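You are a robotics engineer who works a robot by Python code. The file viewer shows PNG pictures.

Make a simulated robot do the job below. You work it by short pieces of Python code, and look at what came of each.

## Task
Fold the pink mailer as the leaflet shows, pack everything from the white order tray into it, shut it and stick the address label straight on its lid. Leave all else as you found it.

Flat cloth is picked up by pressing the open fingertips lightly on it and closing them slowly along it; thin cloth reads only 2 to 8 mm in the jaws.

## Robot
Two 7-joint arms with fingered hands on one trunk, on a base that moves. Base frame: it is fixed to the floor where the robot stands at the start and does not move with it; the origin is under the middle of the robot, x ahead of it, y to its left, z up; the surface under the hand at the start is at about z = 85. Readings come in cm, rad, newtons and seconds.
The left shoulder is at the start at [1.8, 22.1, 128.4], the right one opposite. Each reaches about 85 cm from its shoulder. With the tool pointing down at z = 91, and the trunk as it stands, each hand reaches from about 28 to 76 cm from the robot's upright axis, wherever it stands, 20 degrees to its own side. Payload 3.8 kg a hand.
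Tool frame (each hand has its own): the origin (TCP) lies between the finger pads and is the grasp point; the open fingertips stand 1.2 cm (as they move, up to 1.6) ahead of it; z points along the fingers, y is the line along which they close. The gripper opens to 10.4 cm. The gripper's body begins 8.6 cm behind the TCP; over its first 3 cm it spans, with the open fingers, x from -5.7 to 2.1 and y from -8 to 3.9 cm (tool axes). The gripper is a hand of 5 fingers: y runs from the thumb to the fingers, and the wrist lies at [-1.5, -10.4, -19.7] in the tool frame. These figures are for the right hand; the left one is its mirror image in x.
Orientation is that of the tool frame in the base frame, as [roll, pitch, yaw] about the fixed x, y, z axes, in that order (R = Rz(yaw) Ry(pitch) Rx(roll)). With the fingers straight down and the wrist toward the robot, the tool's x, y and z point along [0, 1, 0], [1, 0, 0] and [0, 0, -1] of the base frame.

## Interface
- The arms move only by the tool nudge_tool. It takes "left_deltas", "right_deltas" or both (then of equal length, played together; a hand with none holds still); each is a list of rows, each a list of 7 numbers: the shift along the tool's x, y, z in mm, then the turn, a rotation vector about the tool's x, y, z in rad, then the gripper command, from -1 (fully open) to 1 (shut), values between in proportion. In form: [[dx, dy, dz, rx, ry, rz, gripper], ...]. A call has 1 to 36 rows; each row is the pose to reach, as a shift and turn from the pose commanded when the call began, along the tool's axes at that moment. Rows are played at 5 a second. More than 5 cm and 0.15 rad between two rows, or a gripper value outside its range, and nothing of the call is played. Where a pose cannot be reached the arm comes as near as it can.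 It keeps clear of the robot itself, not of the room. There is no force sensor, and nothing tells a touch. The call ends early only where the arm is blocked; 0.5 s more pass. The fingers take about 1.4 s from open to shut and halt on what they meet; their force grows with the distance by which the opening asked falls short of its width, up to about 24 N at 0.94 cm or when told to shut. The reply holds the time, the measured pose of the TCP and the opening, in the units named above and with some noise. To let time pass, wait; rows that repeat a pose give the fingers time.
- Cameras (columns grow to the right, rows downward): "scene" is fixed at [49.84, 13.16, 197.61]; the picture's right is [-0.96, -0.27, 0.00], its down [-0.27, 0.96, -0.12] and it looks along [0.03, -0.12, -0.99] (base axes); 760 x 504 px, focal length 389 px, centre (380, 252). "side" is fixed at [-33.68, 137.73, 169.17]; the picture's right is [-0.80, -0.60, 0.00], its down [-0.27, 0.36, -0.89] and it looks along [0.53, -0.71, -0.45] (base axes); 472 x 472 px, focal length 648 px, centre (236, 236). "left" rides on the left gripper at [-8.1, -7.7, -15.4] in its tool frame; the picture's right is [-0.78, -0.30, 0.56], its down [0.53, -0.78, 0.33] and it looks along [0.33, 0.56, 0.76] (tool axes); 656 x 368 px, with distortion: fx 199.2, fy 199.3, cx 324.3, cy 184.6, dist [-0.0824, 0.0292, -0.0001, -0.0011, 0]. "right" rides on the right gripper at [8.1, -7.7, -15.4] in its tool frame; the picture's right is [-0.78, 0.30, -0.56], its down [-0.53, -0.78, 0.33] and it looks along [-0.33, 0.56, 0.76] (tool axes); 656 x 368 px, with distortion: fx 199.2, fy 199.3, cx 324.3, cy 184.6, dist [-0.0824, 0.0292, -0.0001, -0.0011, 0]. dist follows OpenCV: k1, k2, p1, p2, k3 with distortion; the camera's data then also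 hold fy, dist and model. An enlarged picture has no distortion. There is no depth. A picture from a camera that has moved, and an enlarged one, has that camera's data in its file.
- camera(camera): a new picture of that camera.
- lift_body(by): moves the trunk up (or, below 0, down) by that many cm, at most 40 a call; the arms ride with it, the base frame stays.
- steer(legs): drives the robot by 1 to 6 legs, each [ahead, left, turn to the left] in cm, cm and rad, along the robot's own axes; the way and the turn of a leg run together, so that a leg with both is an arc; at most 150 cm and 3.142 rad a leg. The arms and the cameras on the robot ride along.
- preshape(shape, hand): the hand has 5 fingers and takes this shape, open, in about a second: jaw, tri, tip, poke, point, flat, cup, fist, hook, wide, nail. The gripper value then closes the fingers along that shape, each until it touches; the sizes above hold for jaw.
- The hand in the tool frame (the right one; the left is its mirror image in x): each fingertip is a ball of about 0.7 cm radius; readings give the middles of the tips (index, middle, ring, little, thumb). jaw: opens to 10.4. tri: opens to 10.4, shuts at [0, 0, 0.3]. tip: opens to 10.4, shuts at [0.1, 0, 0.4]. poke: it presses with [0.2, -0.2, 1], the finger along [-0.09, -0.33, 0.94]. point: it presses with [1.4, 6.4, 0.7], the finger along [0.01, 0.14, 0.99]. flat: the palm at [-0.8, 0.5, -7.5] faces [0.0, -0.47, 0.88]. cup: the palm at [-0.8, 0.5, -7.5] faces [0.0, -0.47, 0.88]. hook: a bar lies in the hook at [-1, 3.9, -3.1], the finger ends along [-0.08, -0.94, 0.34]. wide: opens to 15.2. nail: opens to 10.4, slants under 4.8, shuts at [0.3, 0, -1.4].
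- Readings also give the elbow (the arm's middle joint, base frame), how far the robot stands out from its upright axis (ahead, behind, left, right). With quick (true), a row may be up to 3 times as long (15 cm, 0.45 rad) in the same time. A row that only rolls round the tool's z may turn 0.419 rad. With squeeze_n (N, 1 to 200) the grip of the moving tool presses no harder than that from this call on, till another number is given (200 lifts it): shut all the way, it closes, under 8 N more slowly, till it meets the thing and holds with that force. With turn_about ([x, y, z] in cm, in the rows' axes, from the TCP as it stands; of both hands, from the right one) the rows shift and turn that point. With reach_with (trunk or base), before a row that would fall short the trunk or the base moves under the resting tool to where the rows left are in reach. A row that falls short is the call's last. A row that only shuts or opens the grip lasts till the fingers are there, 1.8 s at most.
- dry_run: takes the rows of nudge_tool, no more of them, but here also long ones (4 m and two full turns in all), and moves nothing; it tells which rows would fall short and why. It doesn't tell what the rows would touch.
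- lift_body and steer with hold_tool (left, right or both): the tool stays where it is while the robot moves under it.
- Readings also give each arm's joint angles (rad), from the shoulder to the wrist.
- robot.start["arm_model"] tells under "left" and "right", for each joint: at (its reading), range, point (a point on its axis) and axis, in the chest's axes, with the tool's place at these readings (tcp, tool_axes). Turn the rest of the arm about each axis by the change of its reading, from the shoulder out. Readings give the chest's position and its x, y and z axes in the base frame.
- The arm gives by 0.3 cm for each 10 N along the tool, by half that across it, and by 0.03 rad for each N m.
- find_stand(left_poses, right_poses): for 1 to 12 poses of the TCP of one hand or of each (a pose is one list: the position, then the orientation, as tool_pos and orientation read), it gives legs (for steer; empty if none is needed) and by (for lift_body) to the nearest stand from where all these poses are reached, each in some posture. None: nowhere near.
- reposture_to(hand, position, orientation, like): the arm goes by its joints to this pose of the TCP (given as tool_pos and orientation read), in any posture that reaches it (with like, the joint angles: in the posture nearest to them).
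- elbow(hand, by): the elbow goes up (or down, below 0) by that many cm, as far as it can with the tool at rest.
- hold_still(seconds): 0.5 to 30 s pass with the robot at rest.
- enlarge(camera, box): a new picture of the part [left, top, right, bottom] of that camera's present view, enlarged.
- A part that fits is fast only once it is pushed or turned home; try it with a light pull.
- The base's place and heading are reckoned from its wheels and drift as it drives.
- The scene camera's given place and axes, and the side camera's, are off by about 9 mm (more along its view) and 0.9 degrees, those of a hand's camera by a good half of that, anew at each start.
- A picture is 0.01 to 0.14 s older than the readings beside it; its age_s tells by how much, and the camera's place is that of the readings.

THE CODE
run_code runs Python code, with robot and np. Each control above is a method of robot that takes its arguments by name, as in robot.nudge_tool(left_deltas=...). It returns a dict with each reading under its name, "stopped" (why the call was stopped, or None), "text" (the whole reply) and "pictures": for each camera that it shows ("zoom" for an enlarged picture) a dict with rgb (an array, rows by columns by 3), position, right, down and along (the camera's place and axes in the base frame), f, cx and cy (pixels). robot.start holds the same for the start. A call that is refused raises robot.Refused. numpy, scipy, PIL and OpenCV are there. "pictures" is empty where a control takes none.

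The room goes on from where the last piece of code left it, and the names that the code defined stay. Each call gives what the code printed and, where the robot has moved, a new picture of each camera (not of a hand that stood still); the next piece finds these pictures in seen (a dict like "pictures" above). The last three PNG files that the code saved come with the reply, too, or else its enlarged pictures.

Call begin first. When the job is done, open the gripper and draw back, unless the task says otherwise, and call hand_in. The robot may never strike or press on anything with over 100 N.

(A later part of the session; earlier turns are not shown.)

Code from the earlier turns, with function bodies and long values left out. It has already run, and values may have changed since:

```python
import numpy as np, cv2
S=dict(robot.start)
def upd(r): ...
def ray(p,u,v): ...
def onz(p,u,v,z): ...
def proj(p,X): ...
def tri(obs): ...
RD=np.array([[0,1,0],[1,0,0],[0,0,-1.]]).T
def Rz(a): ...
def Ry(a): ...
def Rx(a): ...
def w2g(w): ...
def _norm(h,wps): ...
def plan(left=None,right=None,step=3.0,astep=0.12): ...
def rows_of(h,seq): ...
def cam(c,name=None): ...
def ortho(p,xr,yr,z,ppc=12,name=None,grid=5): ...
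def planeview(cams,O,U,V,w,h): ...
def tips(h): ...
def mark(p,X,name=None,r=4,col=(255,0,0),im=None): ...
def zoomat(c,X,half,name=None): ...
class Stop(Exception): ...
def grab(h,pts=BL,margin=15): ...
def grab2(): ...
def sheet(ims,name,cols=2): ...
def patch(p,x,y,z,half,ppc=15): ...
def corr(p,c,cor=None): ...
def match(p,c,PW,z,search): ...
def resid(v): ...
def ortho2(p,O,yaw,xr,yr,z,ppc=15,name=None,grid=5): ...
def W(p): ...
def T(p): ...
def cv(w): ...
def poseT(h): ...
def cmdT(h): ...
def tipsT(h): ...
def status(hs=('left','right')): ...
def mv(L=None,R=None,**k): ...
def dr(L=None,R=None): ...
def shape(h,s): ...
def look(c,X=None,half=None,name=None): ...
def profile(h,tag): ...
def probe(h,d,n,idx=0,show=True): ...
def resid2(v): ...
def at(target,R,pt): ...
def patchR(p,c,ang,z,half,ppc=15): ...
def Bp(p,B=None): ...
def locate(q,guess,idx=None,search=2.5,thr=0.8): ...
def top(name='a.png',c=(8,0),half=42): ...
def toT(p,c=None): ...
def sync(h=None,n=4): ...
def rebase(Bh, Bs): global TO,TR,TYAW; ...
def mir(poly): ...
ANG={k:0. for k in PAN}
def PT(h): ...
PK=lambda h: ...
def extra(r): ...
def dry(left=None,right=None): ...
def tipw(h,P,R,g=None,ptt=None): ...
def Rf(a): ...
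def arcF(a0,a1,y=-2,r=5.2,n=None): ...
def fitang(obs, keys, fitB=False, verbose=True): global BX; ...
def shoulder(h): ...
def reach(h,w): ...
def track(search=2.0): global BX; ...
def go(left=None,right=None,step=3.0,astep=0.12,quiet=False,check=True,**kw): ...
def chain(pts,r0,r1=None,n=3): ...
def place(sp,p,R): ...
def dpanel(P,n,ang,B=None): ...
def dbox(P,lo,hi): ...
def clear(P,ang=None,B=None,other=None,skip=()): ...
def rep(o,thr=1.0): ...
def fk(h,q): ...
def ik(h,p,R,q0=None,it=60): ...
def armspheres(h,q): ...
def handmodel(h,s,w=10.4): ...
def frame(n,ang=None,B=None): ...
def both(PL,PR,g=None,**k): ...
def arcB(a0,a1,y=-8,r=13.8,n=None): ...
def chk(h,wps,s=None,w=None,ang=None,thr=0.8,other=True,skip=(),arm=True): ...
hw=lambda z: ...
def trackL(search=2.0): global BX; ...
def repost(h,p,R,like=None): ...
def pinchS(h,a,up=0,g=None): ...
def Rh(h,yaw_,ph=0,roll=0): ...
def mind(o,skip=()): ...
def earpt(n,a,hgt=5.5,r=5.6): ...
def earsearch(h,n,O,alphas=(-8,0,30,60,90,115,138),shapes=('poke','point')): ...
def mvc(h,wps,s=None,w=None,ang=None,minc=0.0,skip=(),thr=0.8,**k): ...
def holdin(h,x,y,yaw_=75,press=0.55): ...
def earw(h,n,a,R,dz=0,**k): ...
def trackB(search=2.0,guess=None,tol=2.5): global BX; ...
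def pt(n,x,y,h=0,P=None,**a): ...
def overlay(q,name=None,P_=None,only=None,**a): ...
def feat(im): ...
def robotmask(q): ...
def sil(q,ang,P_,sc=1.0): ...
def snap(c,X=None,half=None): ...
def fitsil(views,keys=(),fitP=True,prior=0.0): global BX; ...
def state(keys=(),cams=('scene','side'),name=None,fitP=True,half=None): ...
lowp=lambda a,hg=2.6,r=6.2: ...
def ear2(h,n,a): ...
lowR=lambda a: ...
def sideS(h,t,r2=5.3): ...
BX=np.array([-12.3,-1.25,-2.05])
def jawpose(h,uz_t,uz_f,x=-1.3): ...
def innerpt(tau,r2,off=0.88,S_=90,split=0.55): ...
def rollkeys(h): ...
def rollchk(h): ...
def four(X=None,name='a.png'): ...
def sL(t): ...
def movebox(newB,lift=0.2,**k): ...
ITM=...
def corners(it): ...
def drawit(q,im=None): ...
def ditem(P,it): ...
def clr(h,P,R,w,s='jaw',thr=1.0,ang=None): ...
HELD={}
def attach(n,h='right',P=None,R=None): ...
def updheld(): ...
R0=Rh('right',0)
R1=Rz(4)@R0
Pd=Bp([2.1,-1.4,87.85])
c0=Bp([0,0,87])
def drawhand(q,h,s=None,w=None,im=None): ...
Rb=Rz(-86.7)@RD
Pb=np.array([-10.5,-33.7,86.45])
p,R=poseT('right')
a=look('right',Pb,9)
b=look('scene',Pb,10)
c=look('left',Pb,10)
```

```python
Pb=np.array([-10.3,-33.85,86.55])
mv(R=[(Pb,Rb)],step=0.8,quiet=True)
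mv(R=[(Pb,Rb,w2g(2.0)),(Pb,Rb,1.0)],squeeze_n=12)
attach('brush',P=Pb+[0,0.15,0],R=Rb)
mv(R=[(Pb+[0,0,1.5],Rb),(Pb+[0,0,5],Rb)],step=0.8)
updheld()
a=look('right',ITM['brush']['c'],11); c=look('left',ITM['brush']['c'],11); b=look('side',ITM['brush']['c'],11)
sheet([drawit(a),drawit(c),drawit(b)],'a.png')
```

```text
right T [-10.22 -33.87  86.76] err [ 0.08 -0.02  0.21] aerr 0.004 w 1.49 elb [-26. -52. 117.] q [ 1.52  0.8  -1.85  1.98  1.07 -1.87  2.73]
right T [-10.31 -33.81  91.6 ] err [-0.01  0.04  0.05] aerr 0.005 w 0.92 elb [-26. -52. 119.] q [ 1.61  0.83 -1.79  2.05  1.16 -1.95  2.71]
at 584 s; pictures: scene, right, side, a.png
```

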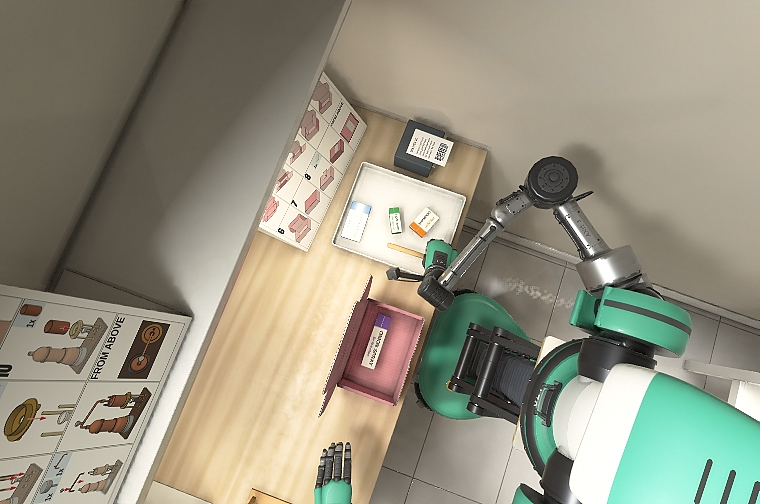

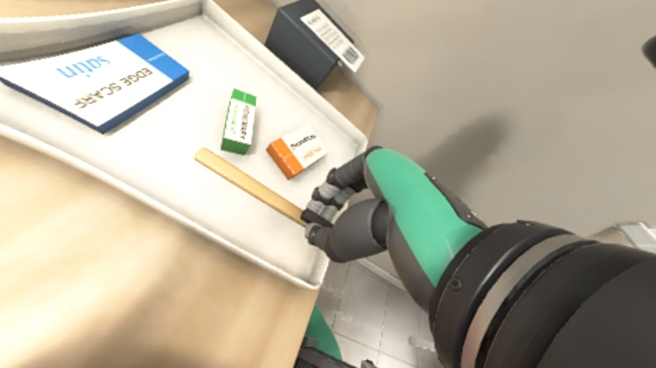

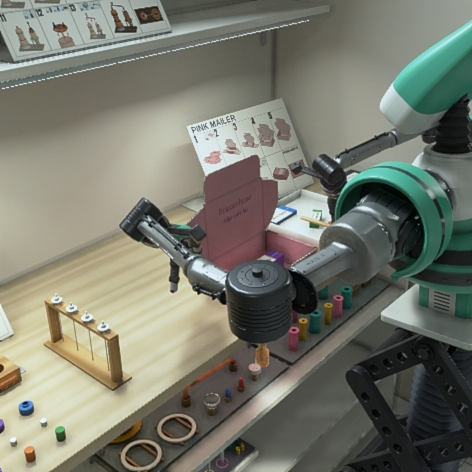

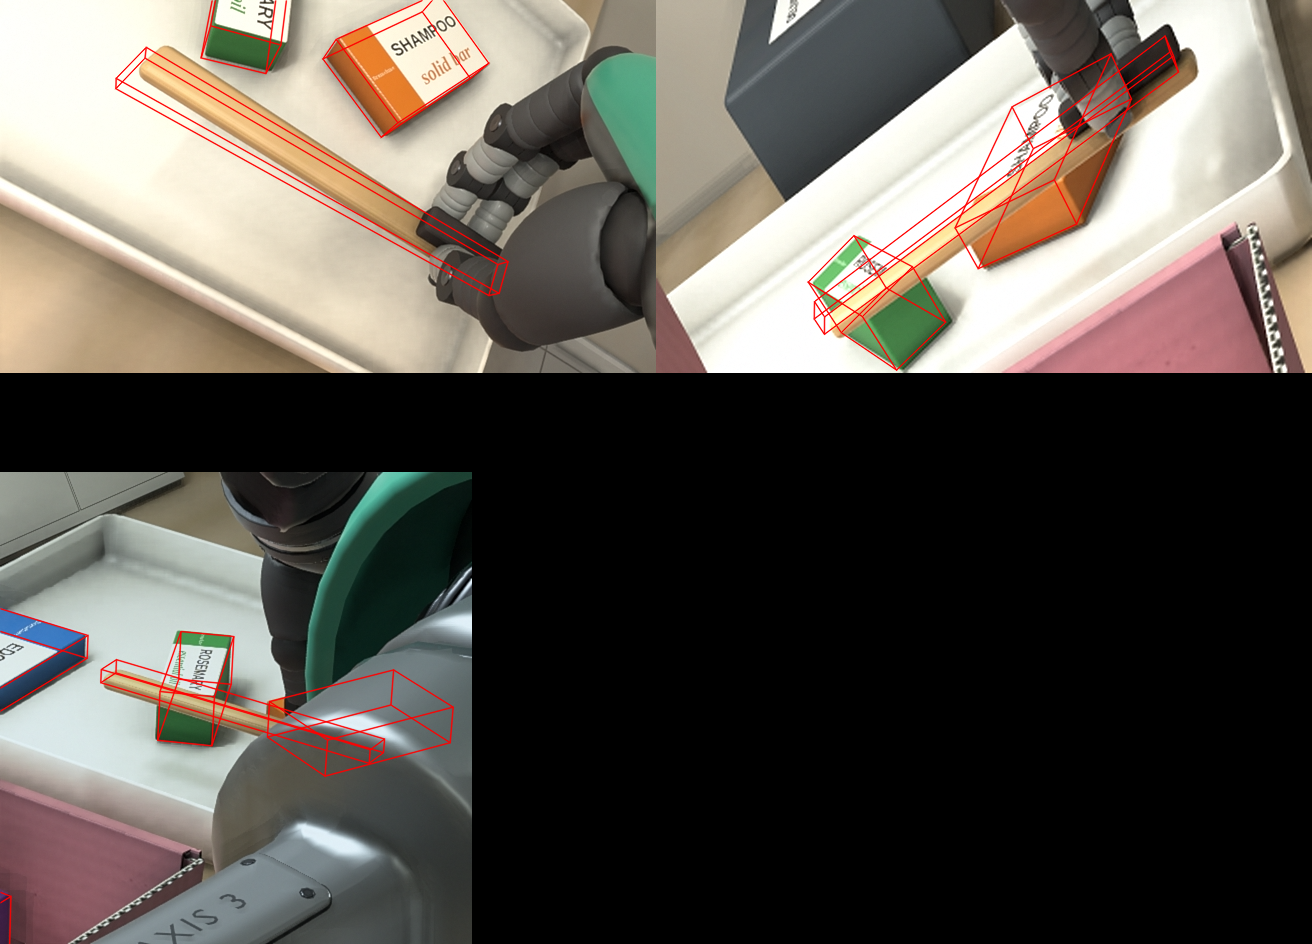

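```python
HELD['c']=HELD['c']+[0,0.25,0.55]
Pd=Bp([1.8,-5.0,88.91+1.25+0.55]); R1=Rh('right',2)
mvc('right',[(Pb+[0,0,10],Rb),(np.array([-7,-35,97]),Rz(-40)@RD),(np.array([-6,-33,97]),R1),(Bp([0.5,-5,97]),R1),(Pd+[0,0,2],R1)],step=2,thr=2,s='jaw',w=1,squeeze_n=12)
updheld(); c0=np.array(ITM['brush']['c'])
a=look('right',c0,11); c=look('left',c0,11); b=look('scene',c0,13)
sheet([drawit(a),drawit(c),drawit(b)],'a.png'); print(ITM['brush'],ITM['purple'])
```

```text
right 34 steps; reach 31.1 38.9 {'TR': (1.76, -2, 33), 'IR': (1.76, -2, 33)}
right T [ -4.56 -11.01  92.68] err [ 0.1   0.02 -0.03] aerr 0.002 w 0.81 elb [-21. -44. 122.] q [ 1.74  0.48 -1.89  1.99  0.85 -1.27  1.64]
{'c': [np.float64(-4.525568104419474), np.float64(-6.245868877511202), np.float64(91.22986754376223)], 'd': [14.5, 1.35, 0.7], 'yaw': np.float64(92.24506983552129)} {'c': [np.float64(-4.434238903119843), np.float64(-7.730529513048158), np.float64(87.08)], 'd': [14.25, 3.62, 3.66], 'yaw': 90}
at 595 s; pictures: scene, right, side, a.png
```

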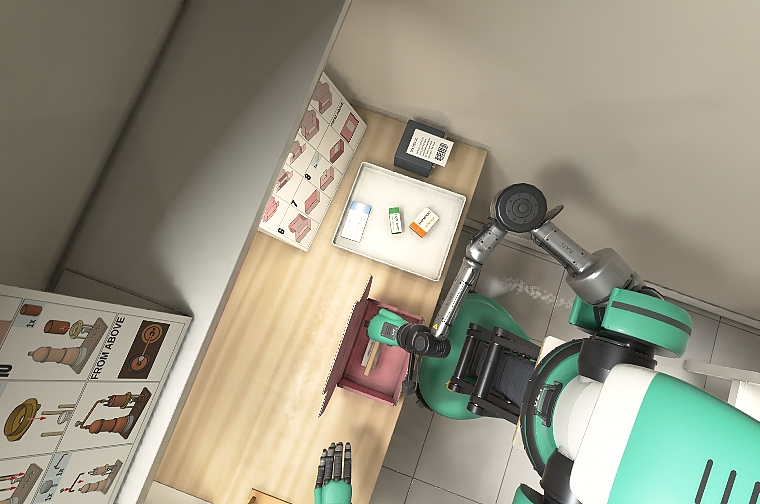

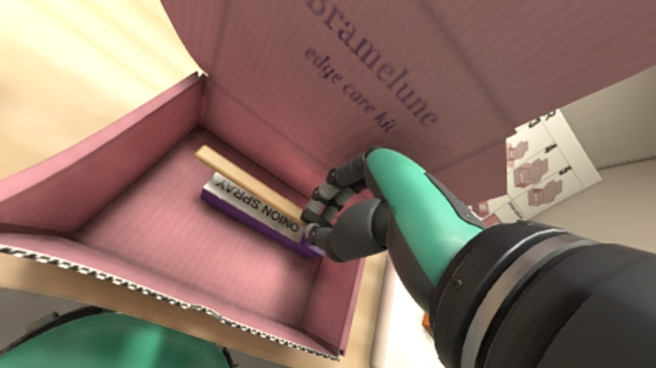

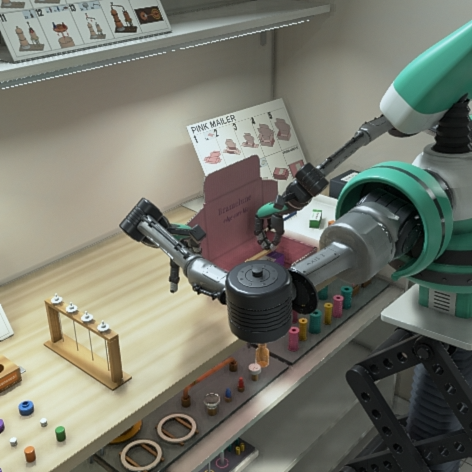

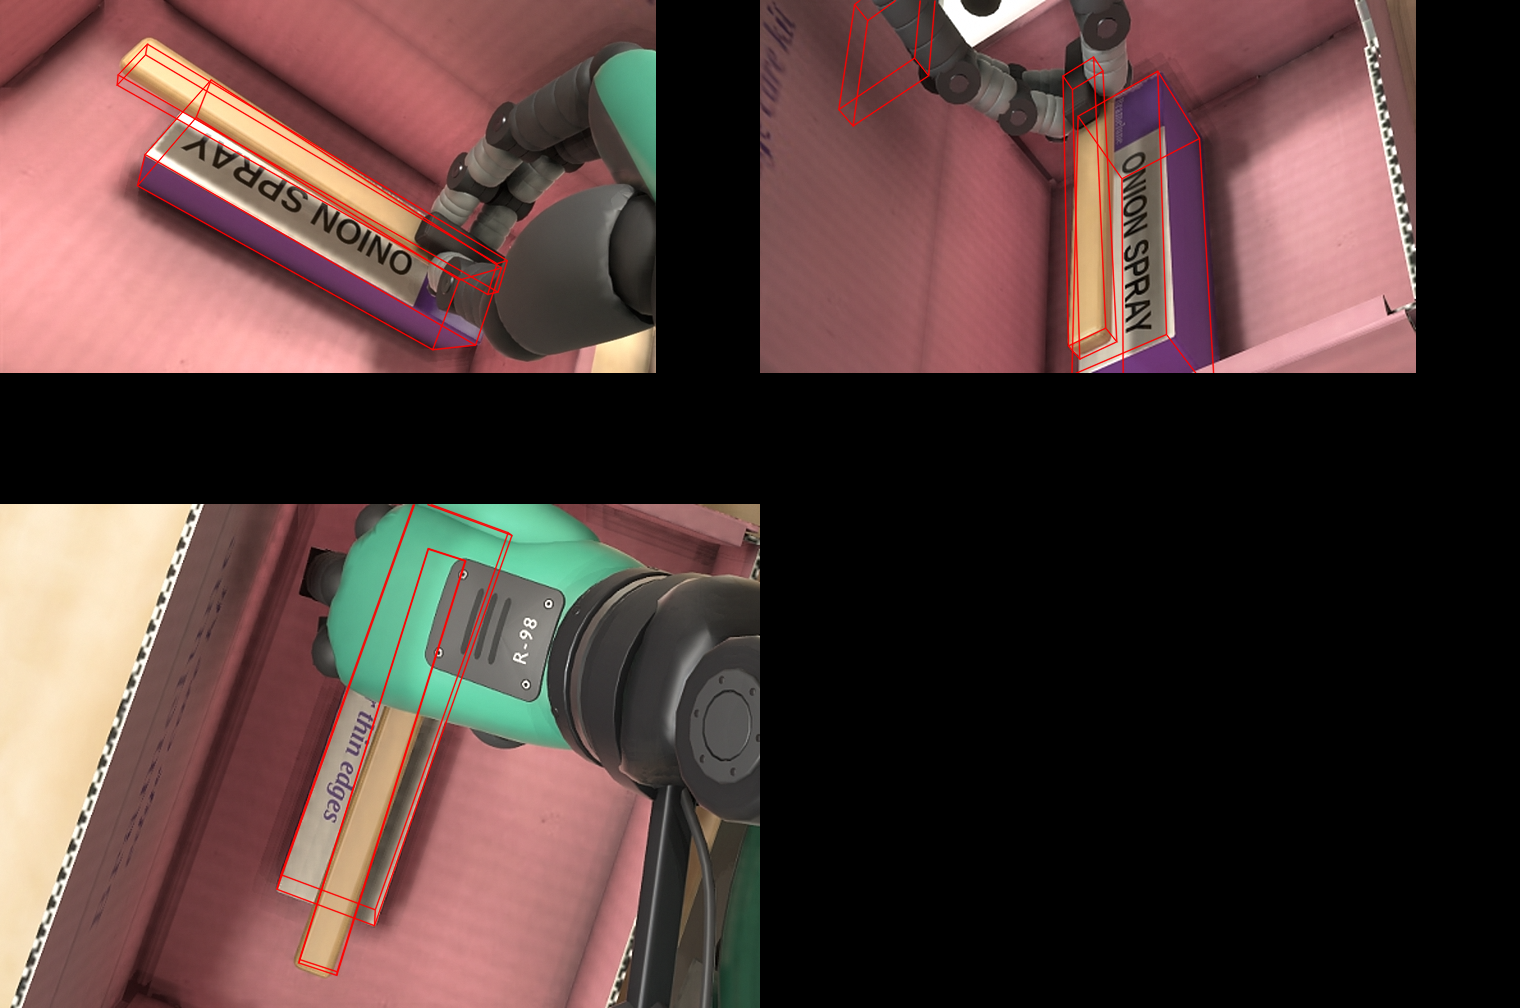

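```python
R1=Rh('right',0.5); Pd=Pd+[0.15,-0.5,-0.2]
mv(R=[(Pd+[0,0,0.6],R1),(Pd,R1)],step=0.4,squeeze_n=12)
mv(R=[(Pd,R1,w2g(1.4)),(Pd,R1,w2g(2.0)),(Pd,R1,w2g(2.5))])
updheld()
mv(R=[(Pd+[0,0,2.5],R1),(Pd+[-3,0,6],R1)],step=1.0)
ITM['brush']['c'][2]=89.26; c0=np.array(ITM['brush']['c'])
a=look('right',c0,11); c=look('left',c0,11); b=look('scene',c0,13)
sheet([drawit(a),drawit(c),drawit(b)],'a.png')
```

```text
right T [ -4.58 -11.48  90.63] err [-0.07  0.05  0.12] aerr 0.006 w 0.82 elb [-21. -44. 121.] q [ 1.7   0.48 -1.93  1.97  0.8  -1.25  1.68]
right T [ -4.66 -11.4   90.46] err [-0.14  0.13 -0.05] aerr 0.006 w 2.37 elb [-21. -44. 121.] q [ 1.7   0.48 -1.93  1.97  0.8  -1.25  1.68]
right T [ -7.76 -11.54  96.49] err [-0.25 -0.   -0.02] aerr 0.005 w 2.39 elb [-22. -45. 124.] q [ 1.81  0.53 -1.85  2.12  0.93 -1.36  1.69]
at 604 s; pictures: scene, right, side, a.png
```

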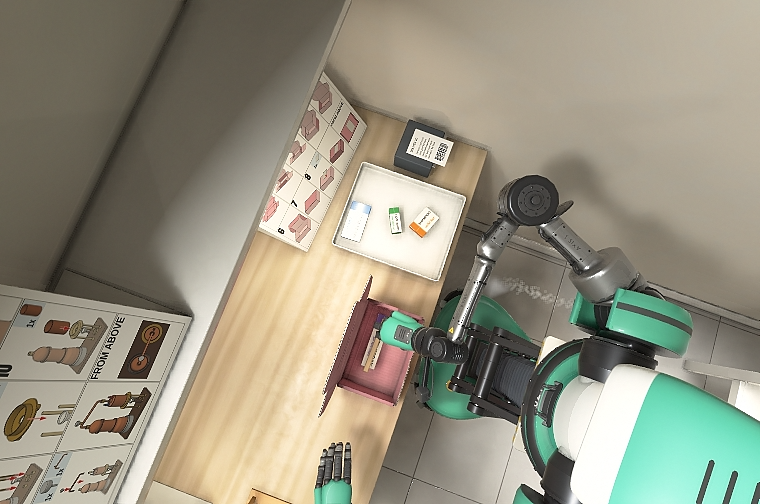

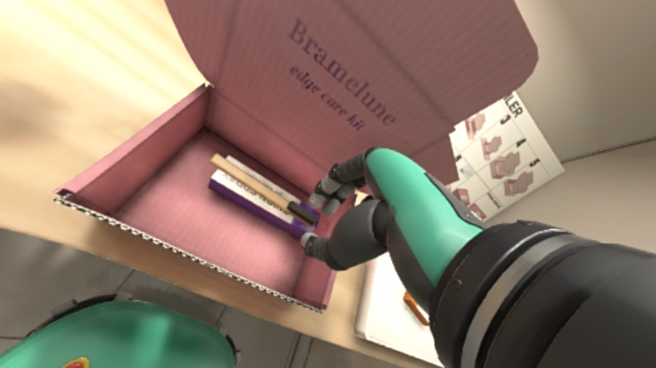

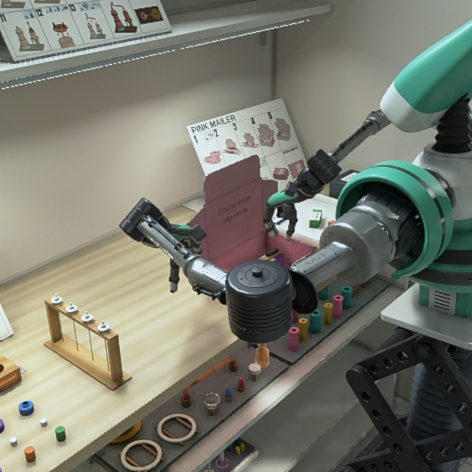

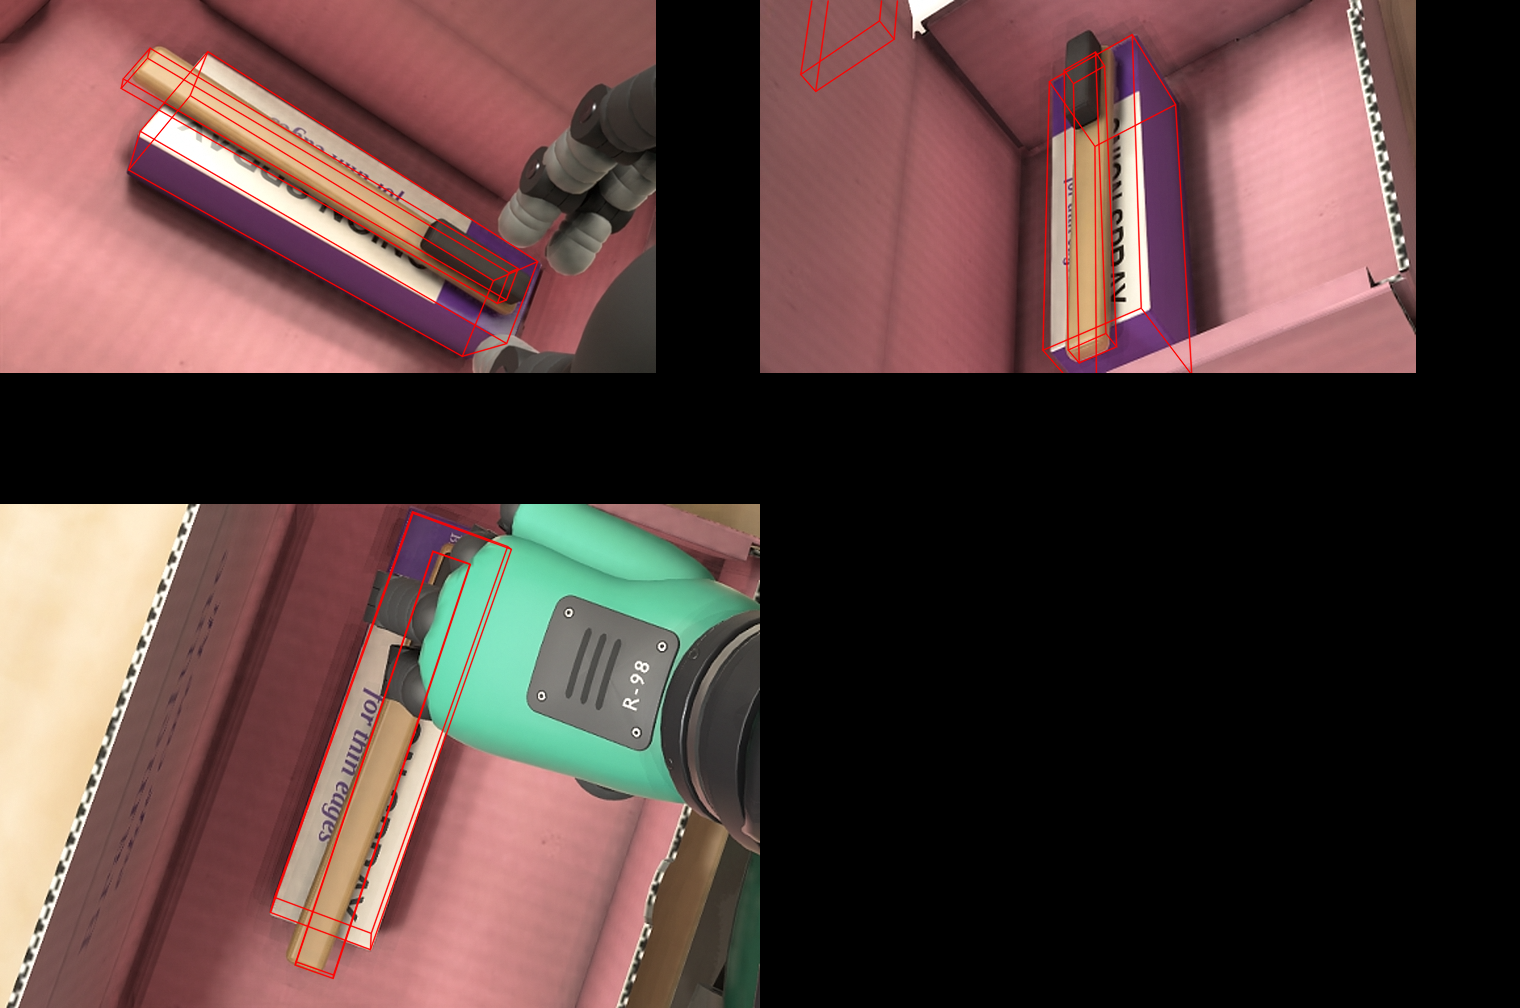

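```python
R2=Rh('right',96,0,8); P0=Bp([-2.2,-1.6,86.6])
mvc('right',[(Bp([-1,-3,98]),Rh('right',45,0,4),w2g(5.5)),(P0+[0,0,9],R2)],step=2.5,thr=1.5,s='jaw',w=5.5)
p,R=poseT('right'); print(((tipsT('right')-p)@R).round(2)); print((tipsT('right')-[*BX[:2],0]).round(2))
mv(R=[(P0,R2)],step=1.5)
mv(R=[(P0+[2.2,0,0],R2)],step=0.4)
c0=Bp([1,-1,88])
a=look('right',c0,12); c=look('left',c0,12); b=look('scene',c0,16)
sheet([overlay(a),overlay(c),overlay(b)],'a.png')
```

```text
right 17 steps; reach 35.4 41.8 {}
right T [-8.73 -7.55 95.61] err [-0.05  0.11  0.01] aerr 0.008 w 5.27 elb [-23. -48. 121.] q [ 1.71  0.62 -1.78  1.87  1.82 -0.76 -0.64]
[[ 0.82  3.38  0.42]
 [-0.93  3.46  0.37]
 [-2.48 -0.67 -5.51]
 [-3.53 -0.75 -6.21]
 [-0.11 -3.57  0.3 ]]
[[ -3.38   1.76  95.09]
 [ -1.68   2.04  95.38]
 [ -0.46  -1.99 101.4 ]
 [  0.48  -1.97 102.24]
 [ -1.67  -5.03  95.32]]
right T [-8.79 -7.62 86.71] err [-0.1   0.03  0.11] aerr 0.007 w 5.27 elb [-22. -46. 118.] q [ 1.57  0.57 -1.89  1.78  1.72 -0.61 -0.7 ]
right T [-6.39 -7.78 86.6 ] err [ 0.09 -0.12  0.  ] aerr 0.007 w 5.41 elb [-22. -46. 117.] q [ 1.54  0.55 -1.84  1.68  1.78 -0.65 -0.79]
at 615 s; pictures: scene, right, side, a.png
```

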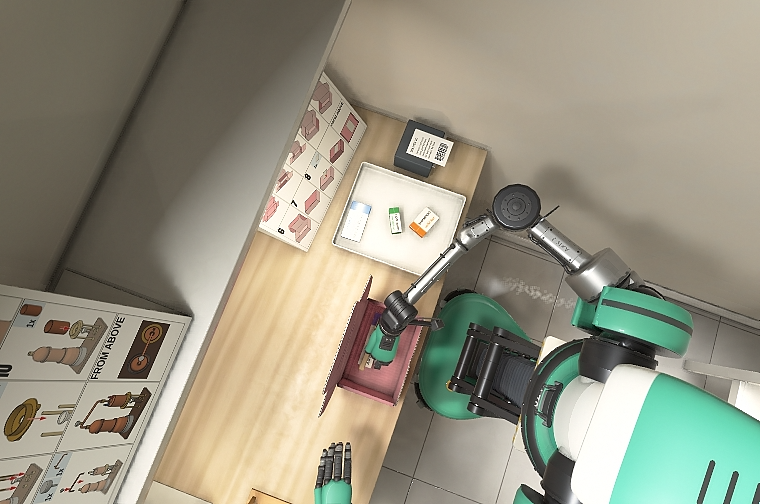

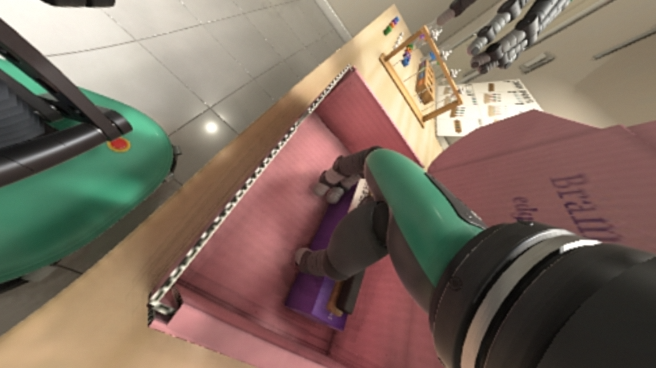

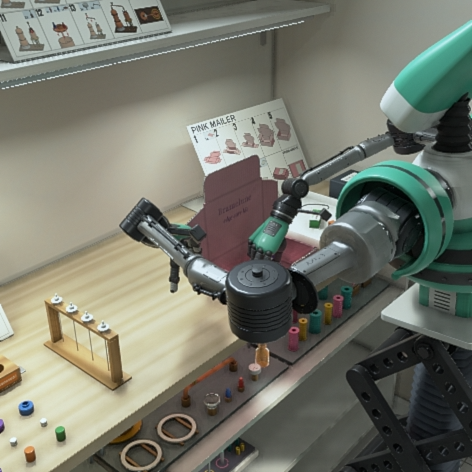

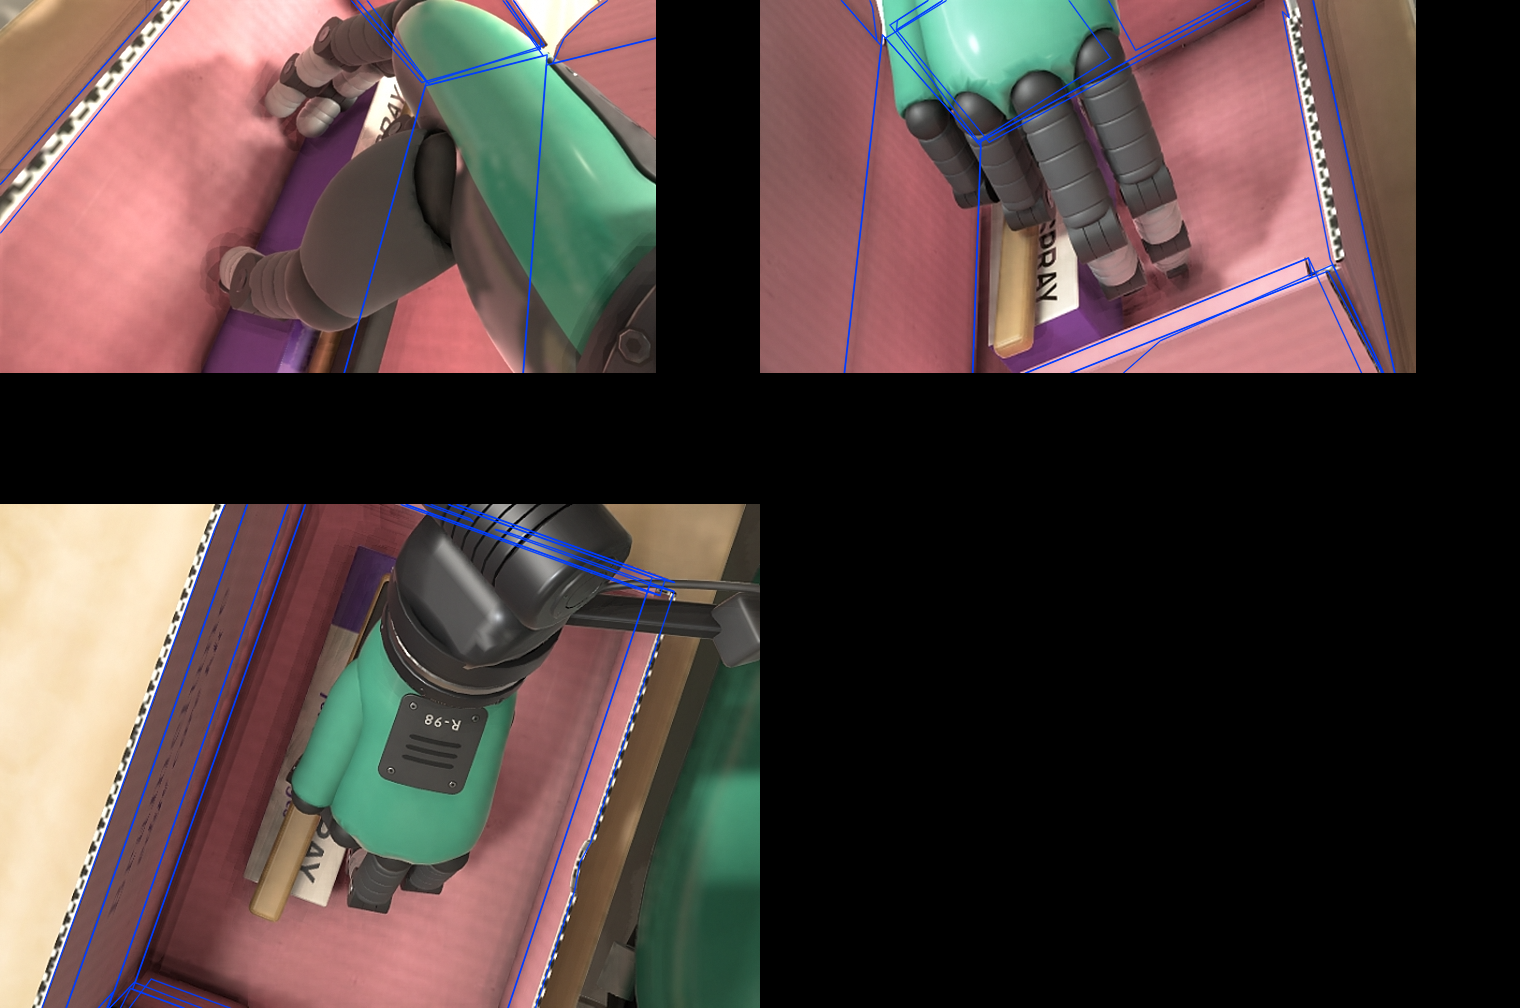

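```python
mv(R=[(P0+[4.55,0,0],R2)],step=0.4)
mv(R=[(P0+[3,0,0.5],R2),(P0+[1,0,10],R2),(Bp([-1,-6,98]),Rh('right',30,0,0))],step=2)
ITM['purple'].update(c=list(Bp([5.5,-1.7,87.08])),yaw=90); ITM['brush'].update(c=list(Bp([5.5,-0.7,89.26])),yaw=90)
c0=Bp([1,-1,88])
a=look('right',c0,14); c=look('left',c0,14); b=look('scene',c0,18)
sheet([drawit(q,overlay(q)) for q in (a,c,b)],'a.png')
```

```text
right T [-4.14 -7.76 86.63] err [-0.   -0.1   0.03] aerr 0.008 w 5.47 elb [-21. -44. 116.] q [ 1.51  0.51 -1.8   1.58  1.84 -0.7  -0.88]
right T [ -7.52 -12.08  97.93] err [-0.06 -0.03 -0.07] aerr 0.003 w 5.47 elb [-24. -50. 126.] q [ 1.92  0.7  -1.91  2.15  1.06 -0.95  1.12]
at 624 s; pictures: scene, right, side, a.png
```

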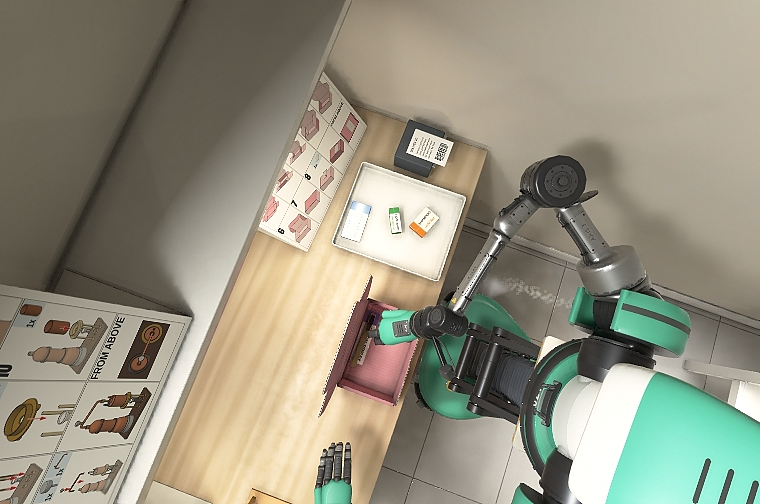

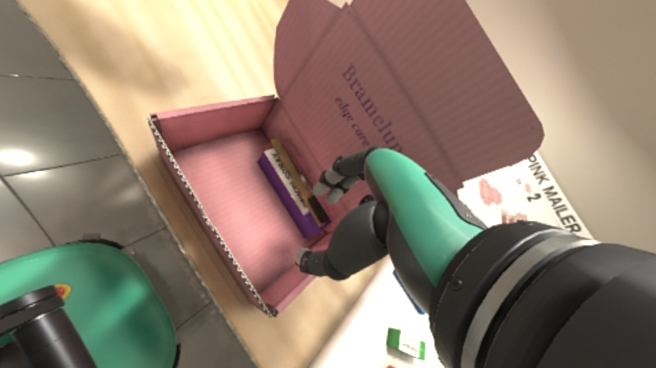

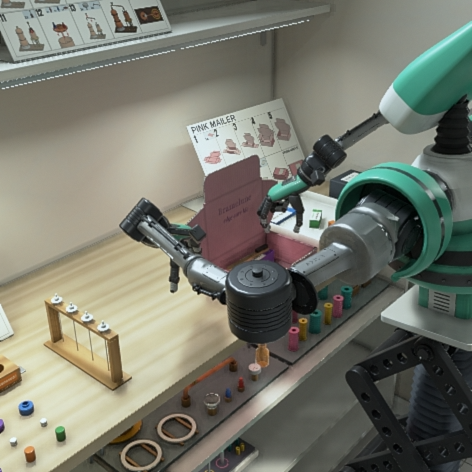

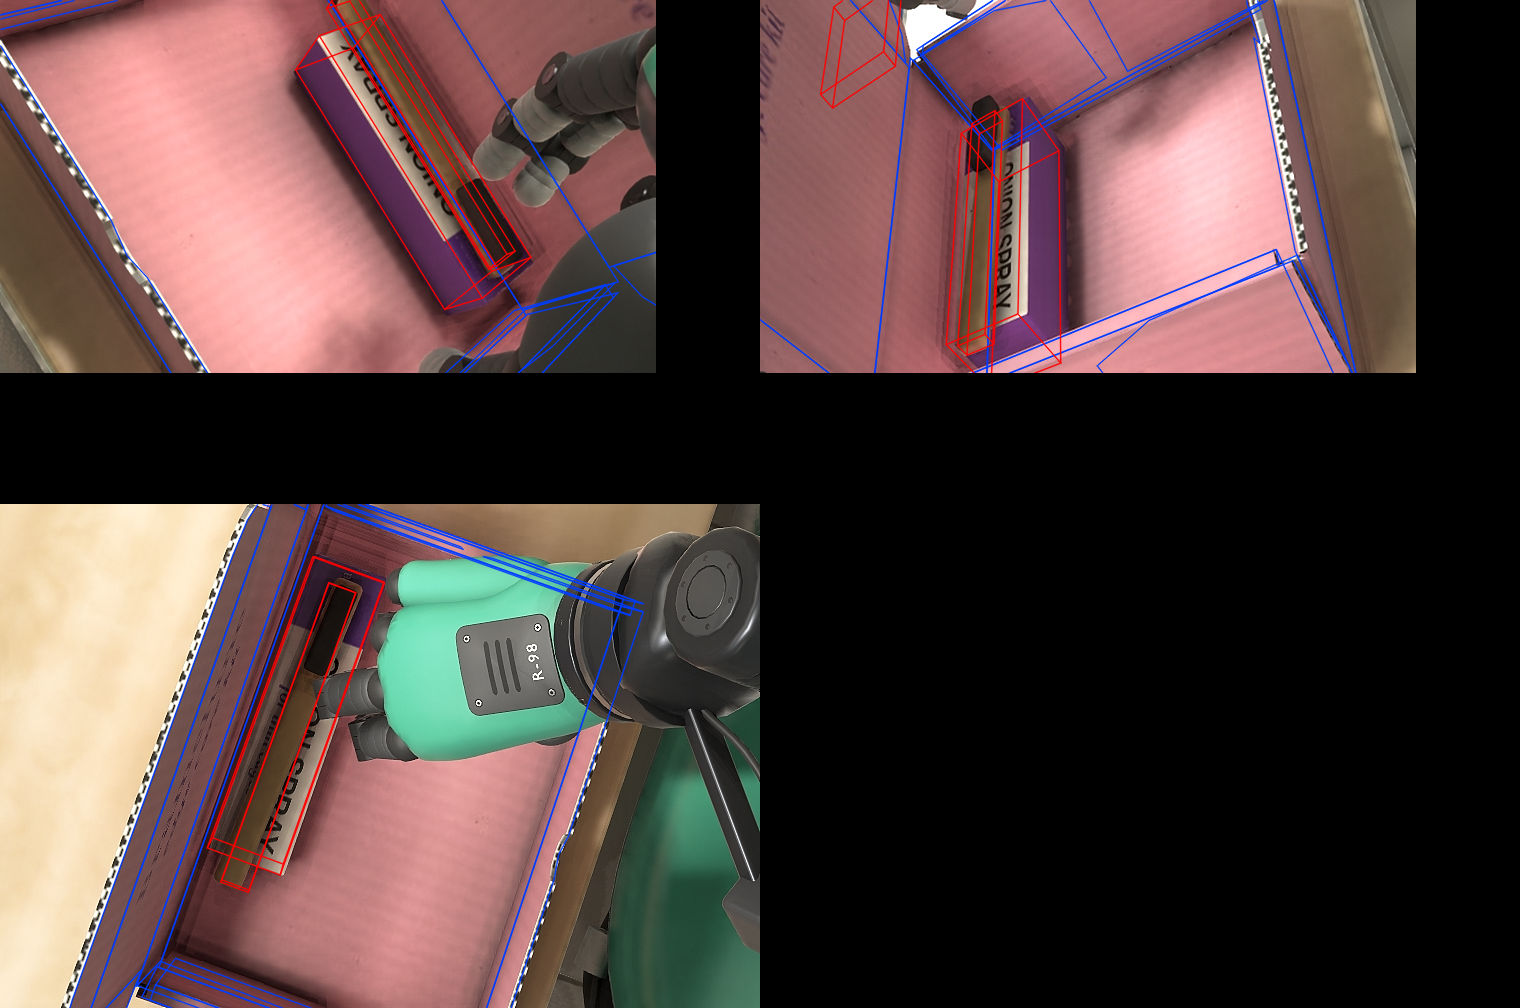

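```python
def views(c0,half=12,cams=('right','left','scene'),box=False,name='a.png'):
    V=[look(c,c0,half*(1.25 if c=='scene' else 1)) for c in cams]
    sheet([drawit(q,overlay(q) if box else None) for q in V],name); return V
Ro=Rz(ITM['orange']['yaw']-90)@RD; Po=np.array(ITM['orange']['c'])+[0.05,-0.1,0.4]
mvc('right',[(np.array([-5,-32,98]),Rz(0)@RD),(Po+[0,0,9],Ro,w2g(6.3))],step=2.5,thr=2,s='jaw',w=6.3)
upd(robot.elbow(hand='right',by=-20)); sync('right',1); status(['right'])
mv(R=[(Po+[0,0,2.6],Ro)],step=1.5)
V=views(Po,9)
```

```text
right 18 steps; reach 32.2 34.4 {}
right T [ -5.86 -43.88  95.75] err [0.02 0.08 0.07] aerr 0.008 w 6.23 elb [-42. -61. 121.] q [ 1.84  1.45 -1.95  2.2   0.85 -1.16  1.29]
right T [ -5.82 -43.86  95.75] err [0. 0. 0.] aerr 0.000 w 6.26 elb [-43. -54. 101.] q [ 0.18  0.81 -0.01  2.2   0.48 -1.61  0.74]
right T [ -5.95 -44.17  89.21] err [-0.07 -0.21 -0.07] aerr 0.003 w 6.26 elb [-46. -53. 100.] q [ 0.04  0.77 -0.04  2.14  0.38 -1.44  0.75]
at 636 s; pictures: scene, right, side, a.png
```

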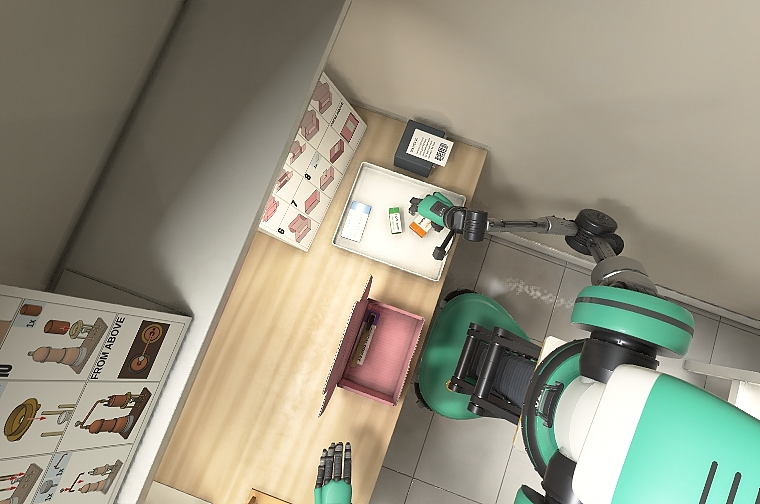

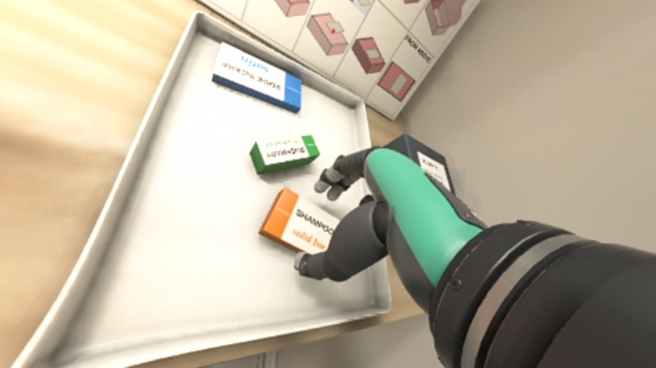

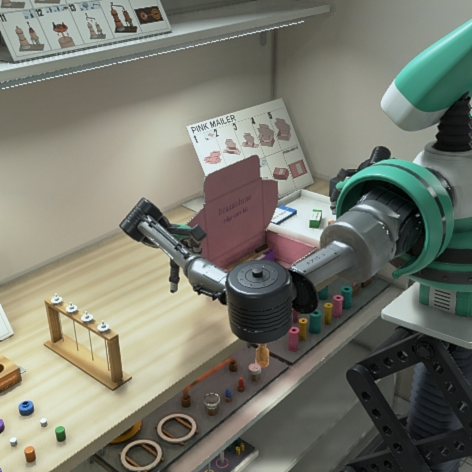

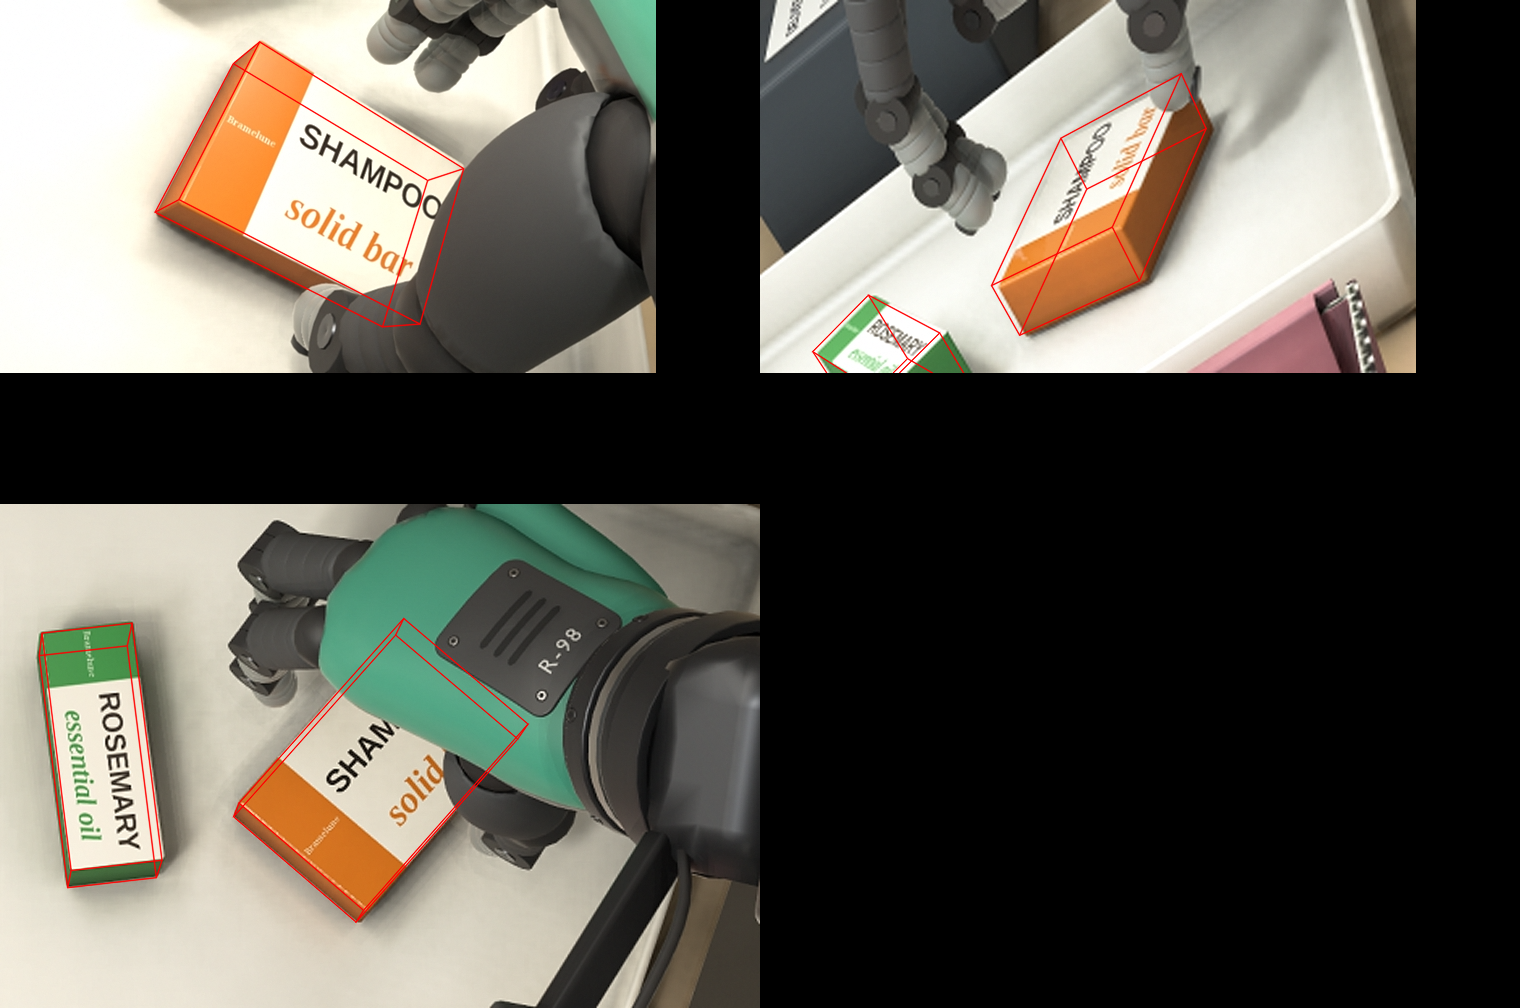

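```python
Po=np.array(ITM['orange']['c'])+[0.05,0.05,0.4]
mv(R=[(Po,Ro)],step=0.8,quiet=True)
mv(R=[(Po,Ro,w2g(5.4)),(Po,Ro,1.0)],squeeze_n=10)
attach('orange',P=Po,R=Ro)
mv(R=[(Po+[0,0,1.5],Ro),(Po+[0,0,6],Ro)],step=1.0)
R2=Rh('right',90); Pd=Bp([-0.5,-2.8,86.63])
mvc('right',[(Po+[0,2,10],Ro),(np.array([-6,-30,96.5]),Rz(15)@RD),(Bp([-1,-10,96.5]),Rz(55)@RD),(Pd+[0,0,9],R2),(Pd+[0,0,3],R2)],step=2.5,thr=1.5,s='jaw',w=5,squeeze_n=10)
updheld(); V=views(np.array(ITM['orange']['c']),11,box=True)
```

```text
right T [ -5.93 -43.98  86.7 ] err [-0.05 -0.17  0.02] aerr 0.003 w 4.66 elb [-46. -52.  99.] q [ 0.02  0.75 -0.07  2.11  0.34 -1.38  0.76]
right T [ -5.99 -43.97  92.66] err [-0.11 -0.16 -0.02] aerr 0.003 w 4.49 elb [-45. -53. 100.] q [ 0.11  0.78 -0.02  2.18  0.43 -1.54  0.74]
right 28 steps; reach 32.1 45.9 {}
right T [-7.06 -9.03 89.62] err [-0.09 -0.18 -0.01] aerr 0.004 w 4.41 elb [-29. -40. 100.] q [ 0.74  0.34 -0.76  1.69  1.16 -1.45 -0.73]
at 650 s; pictures: scene, right, side, a.png
```

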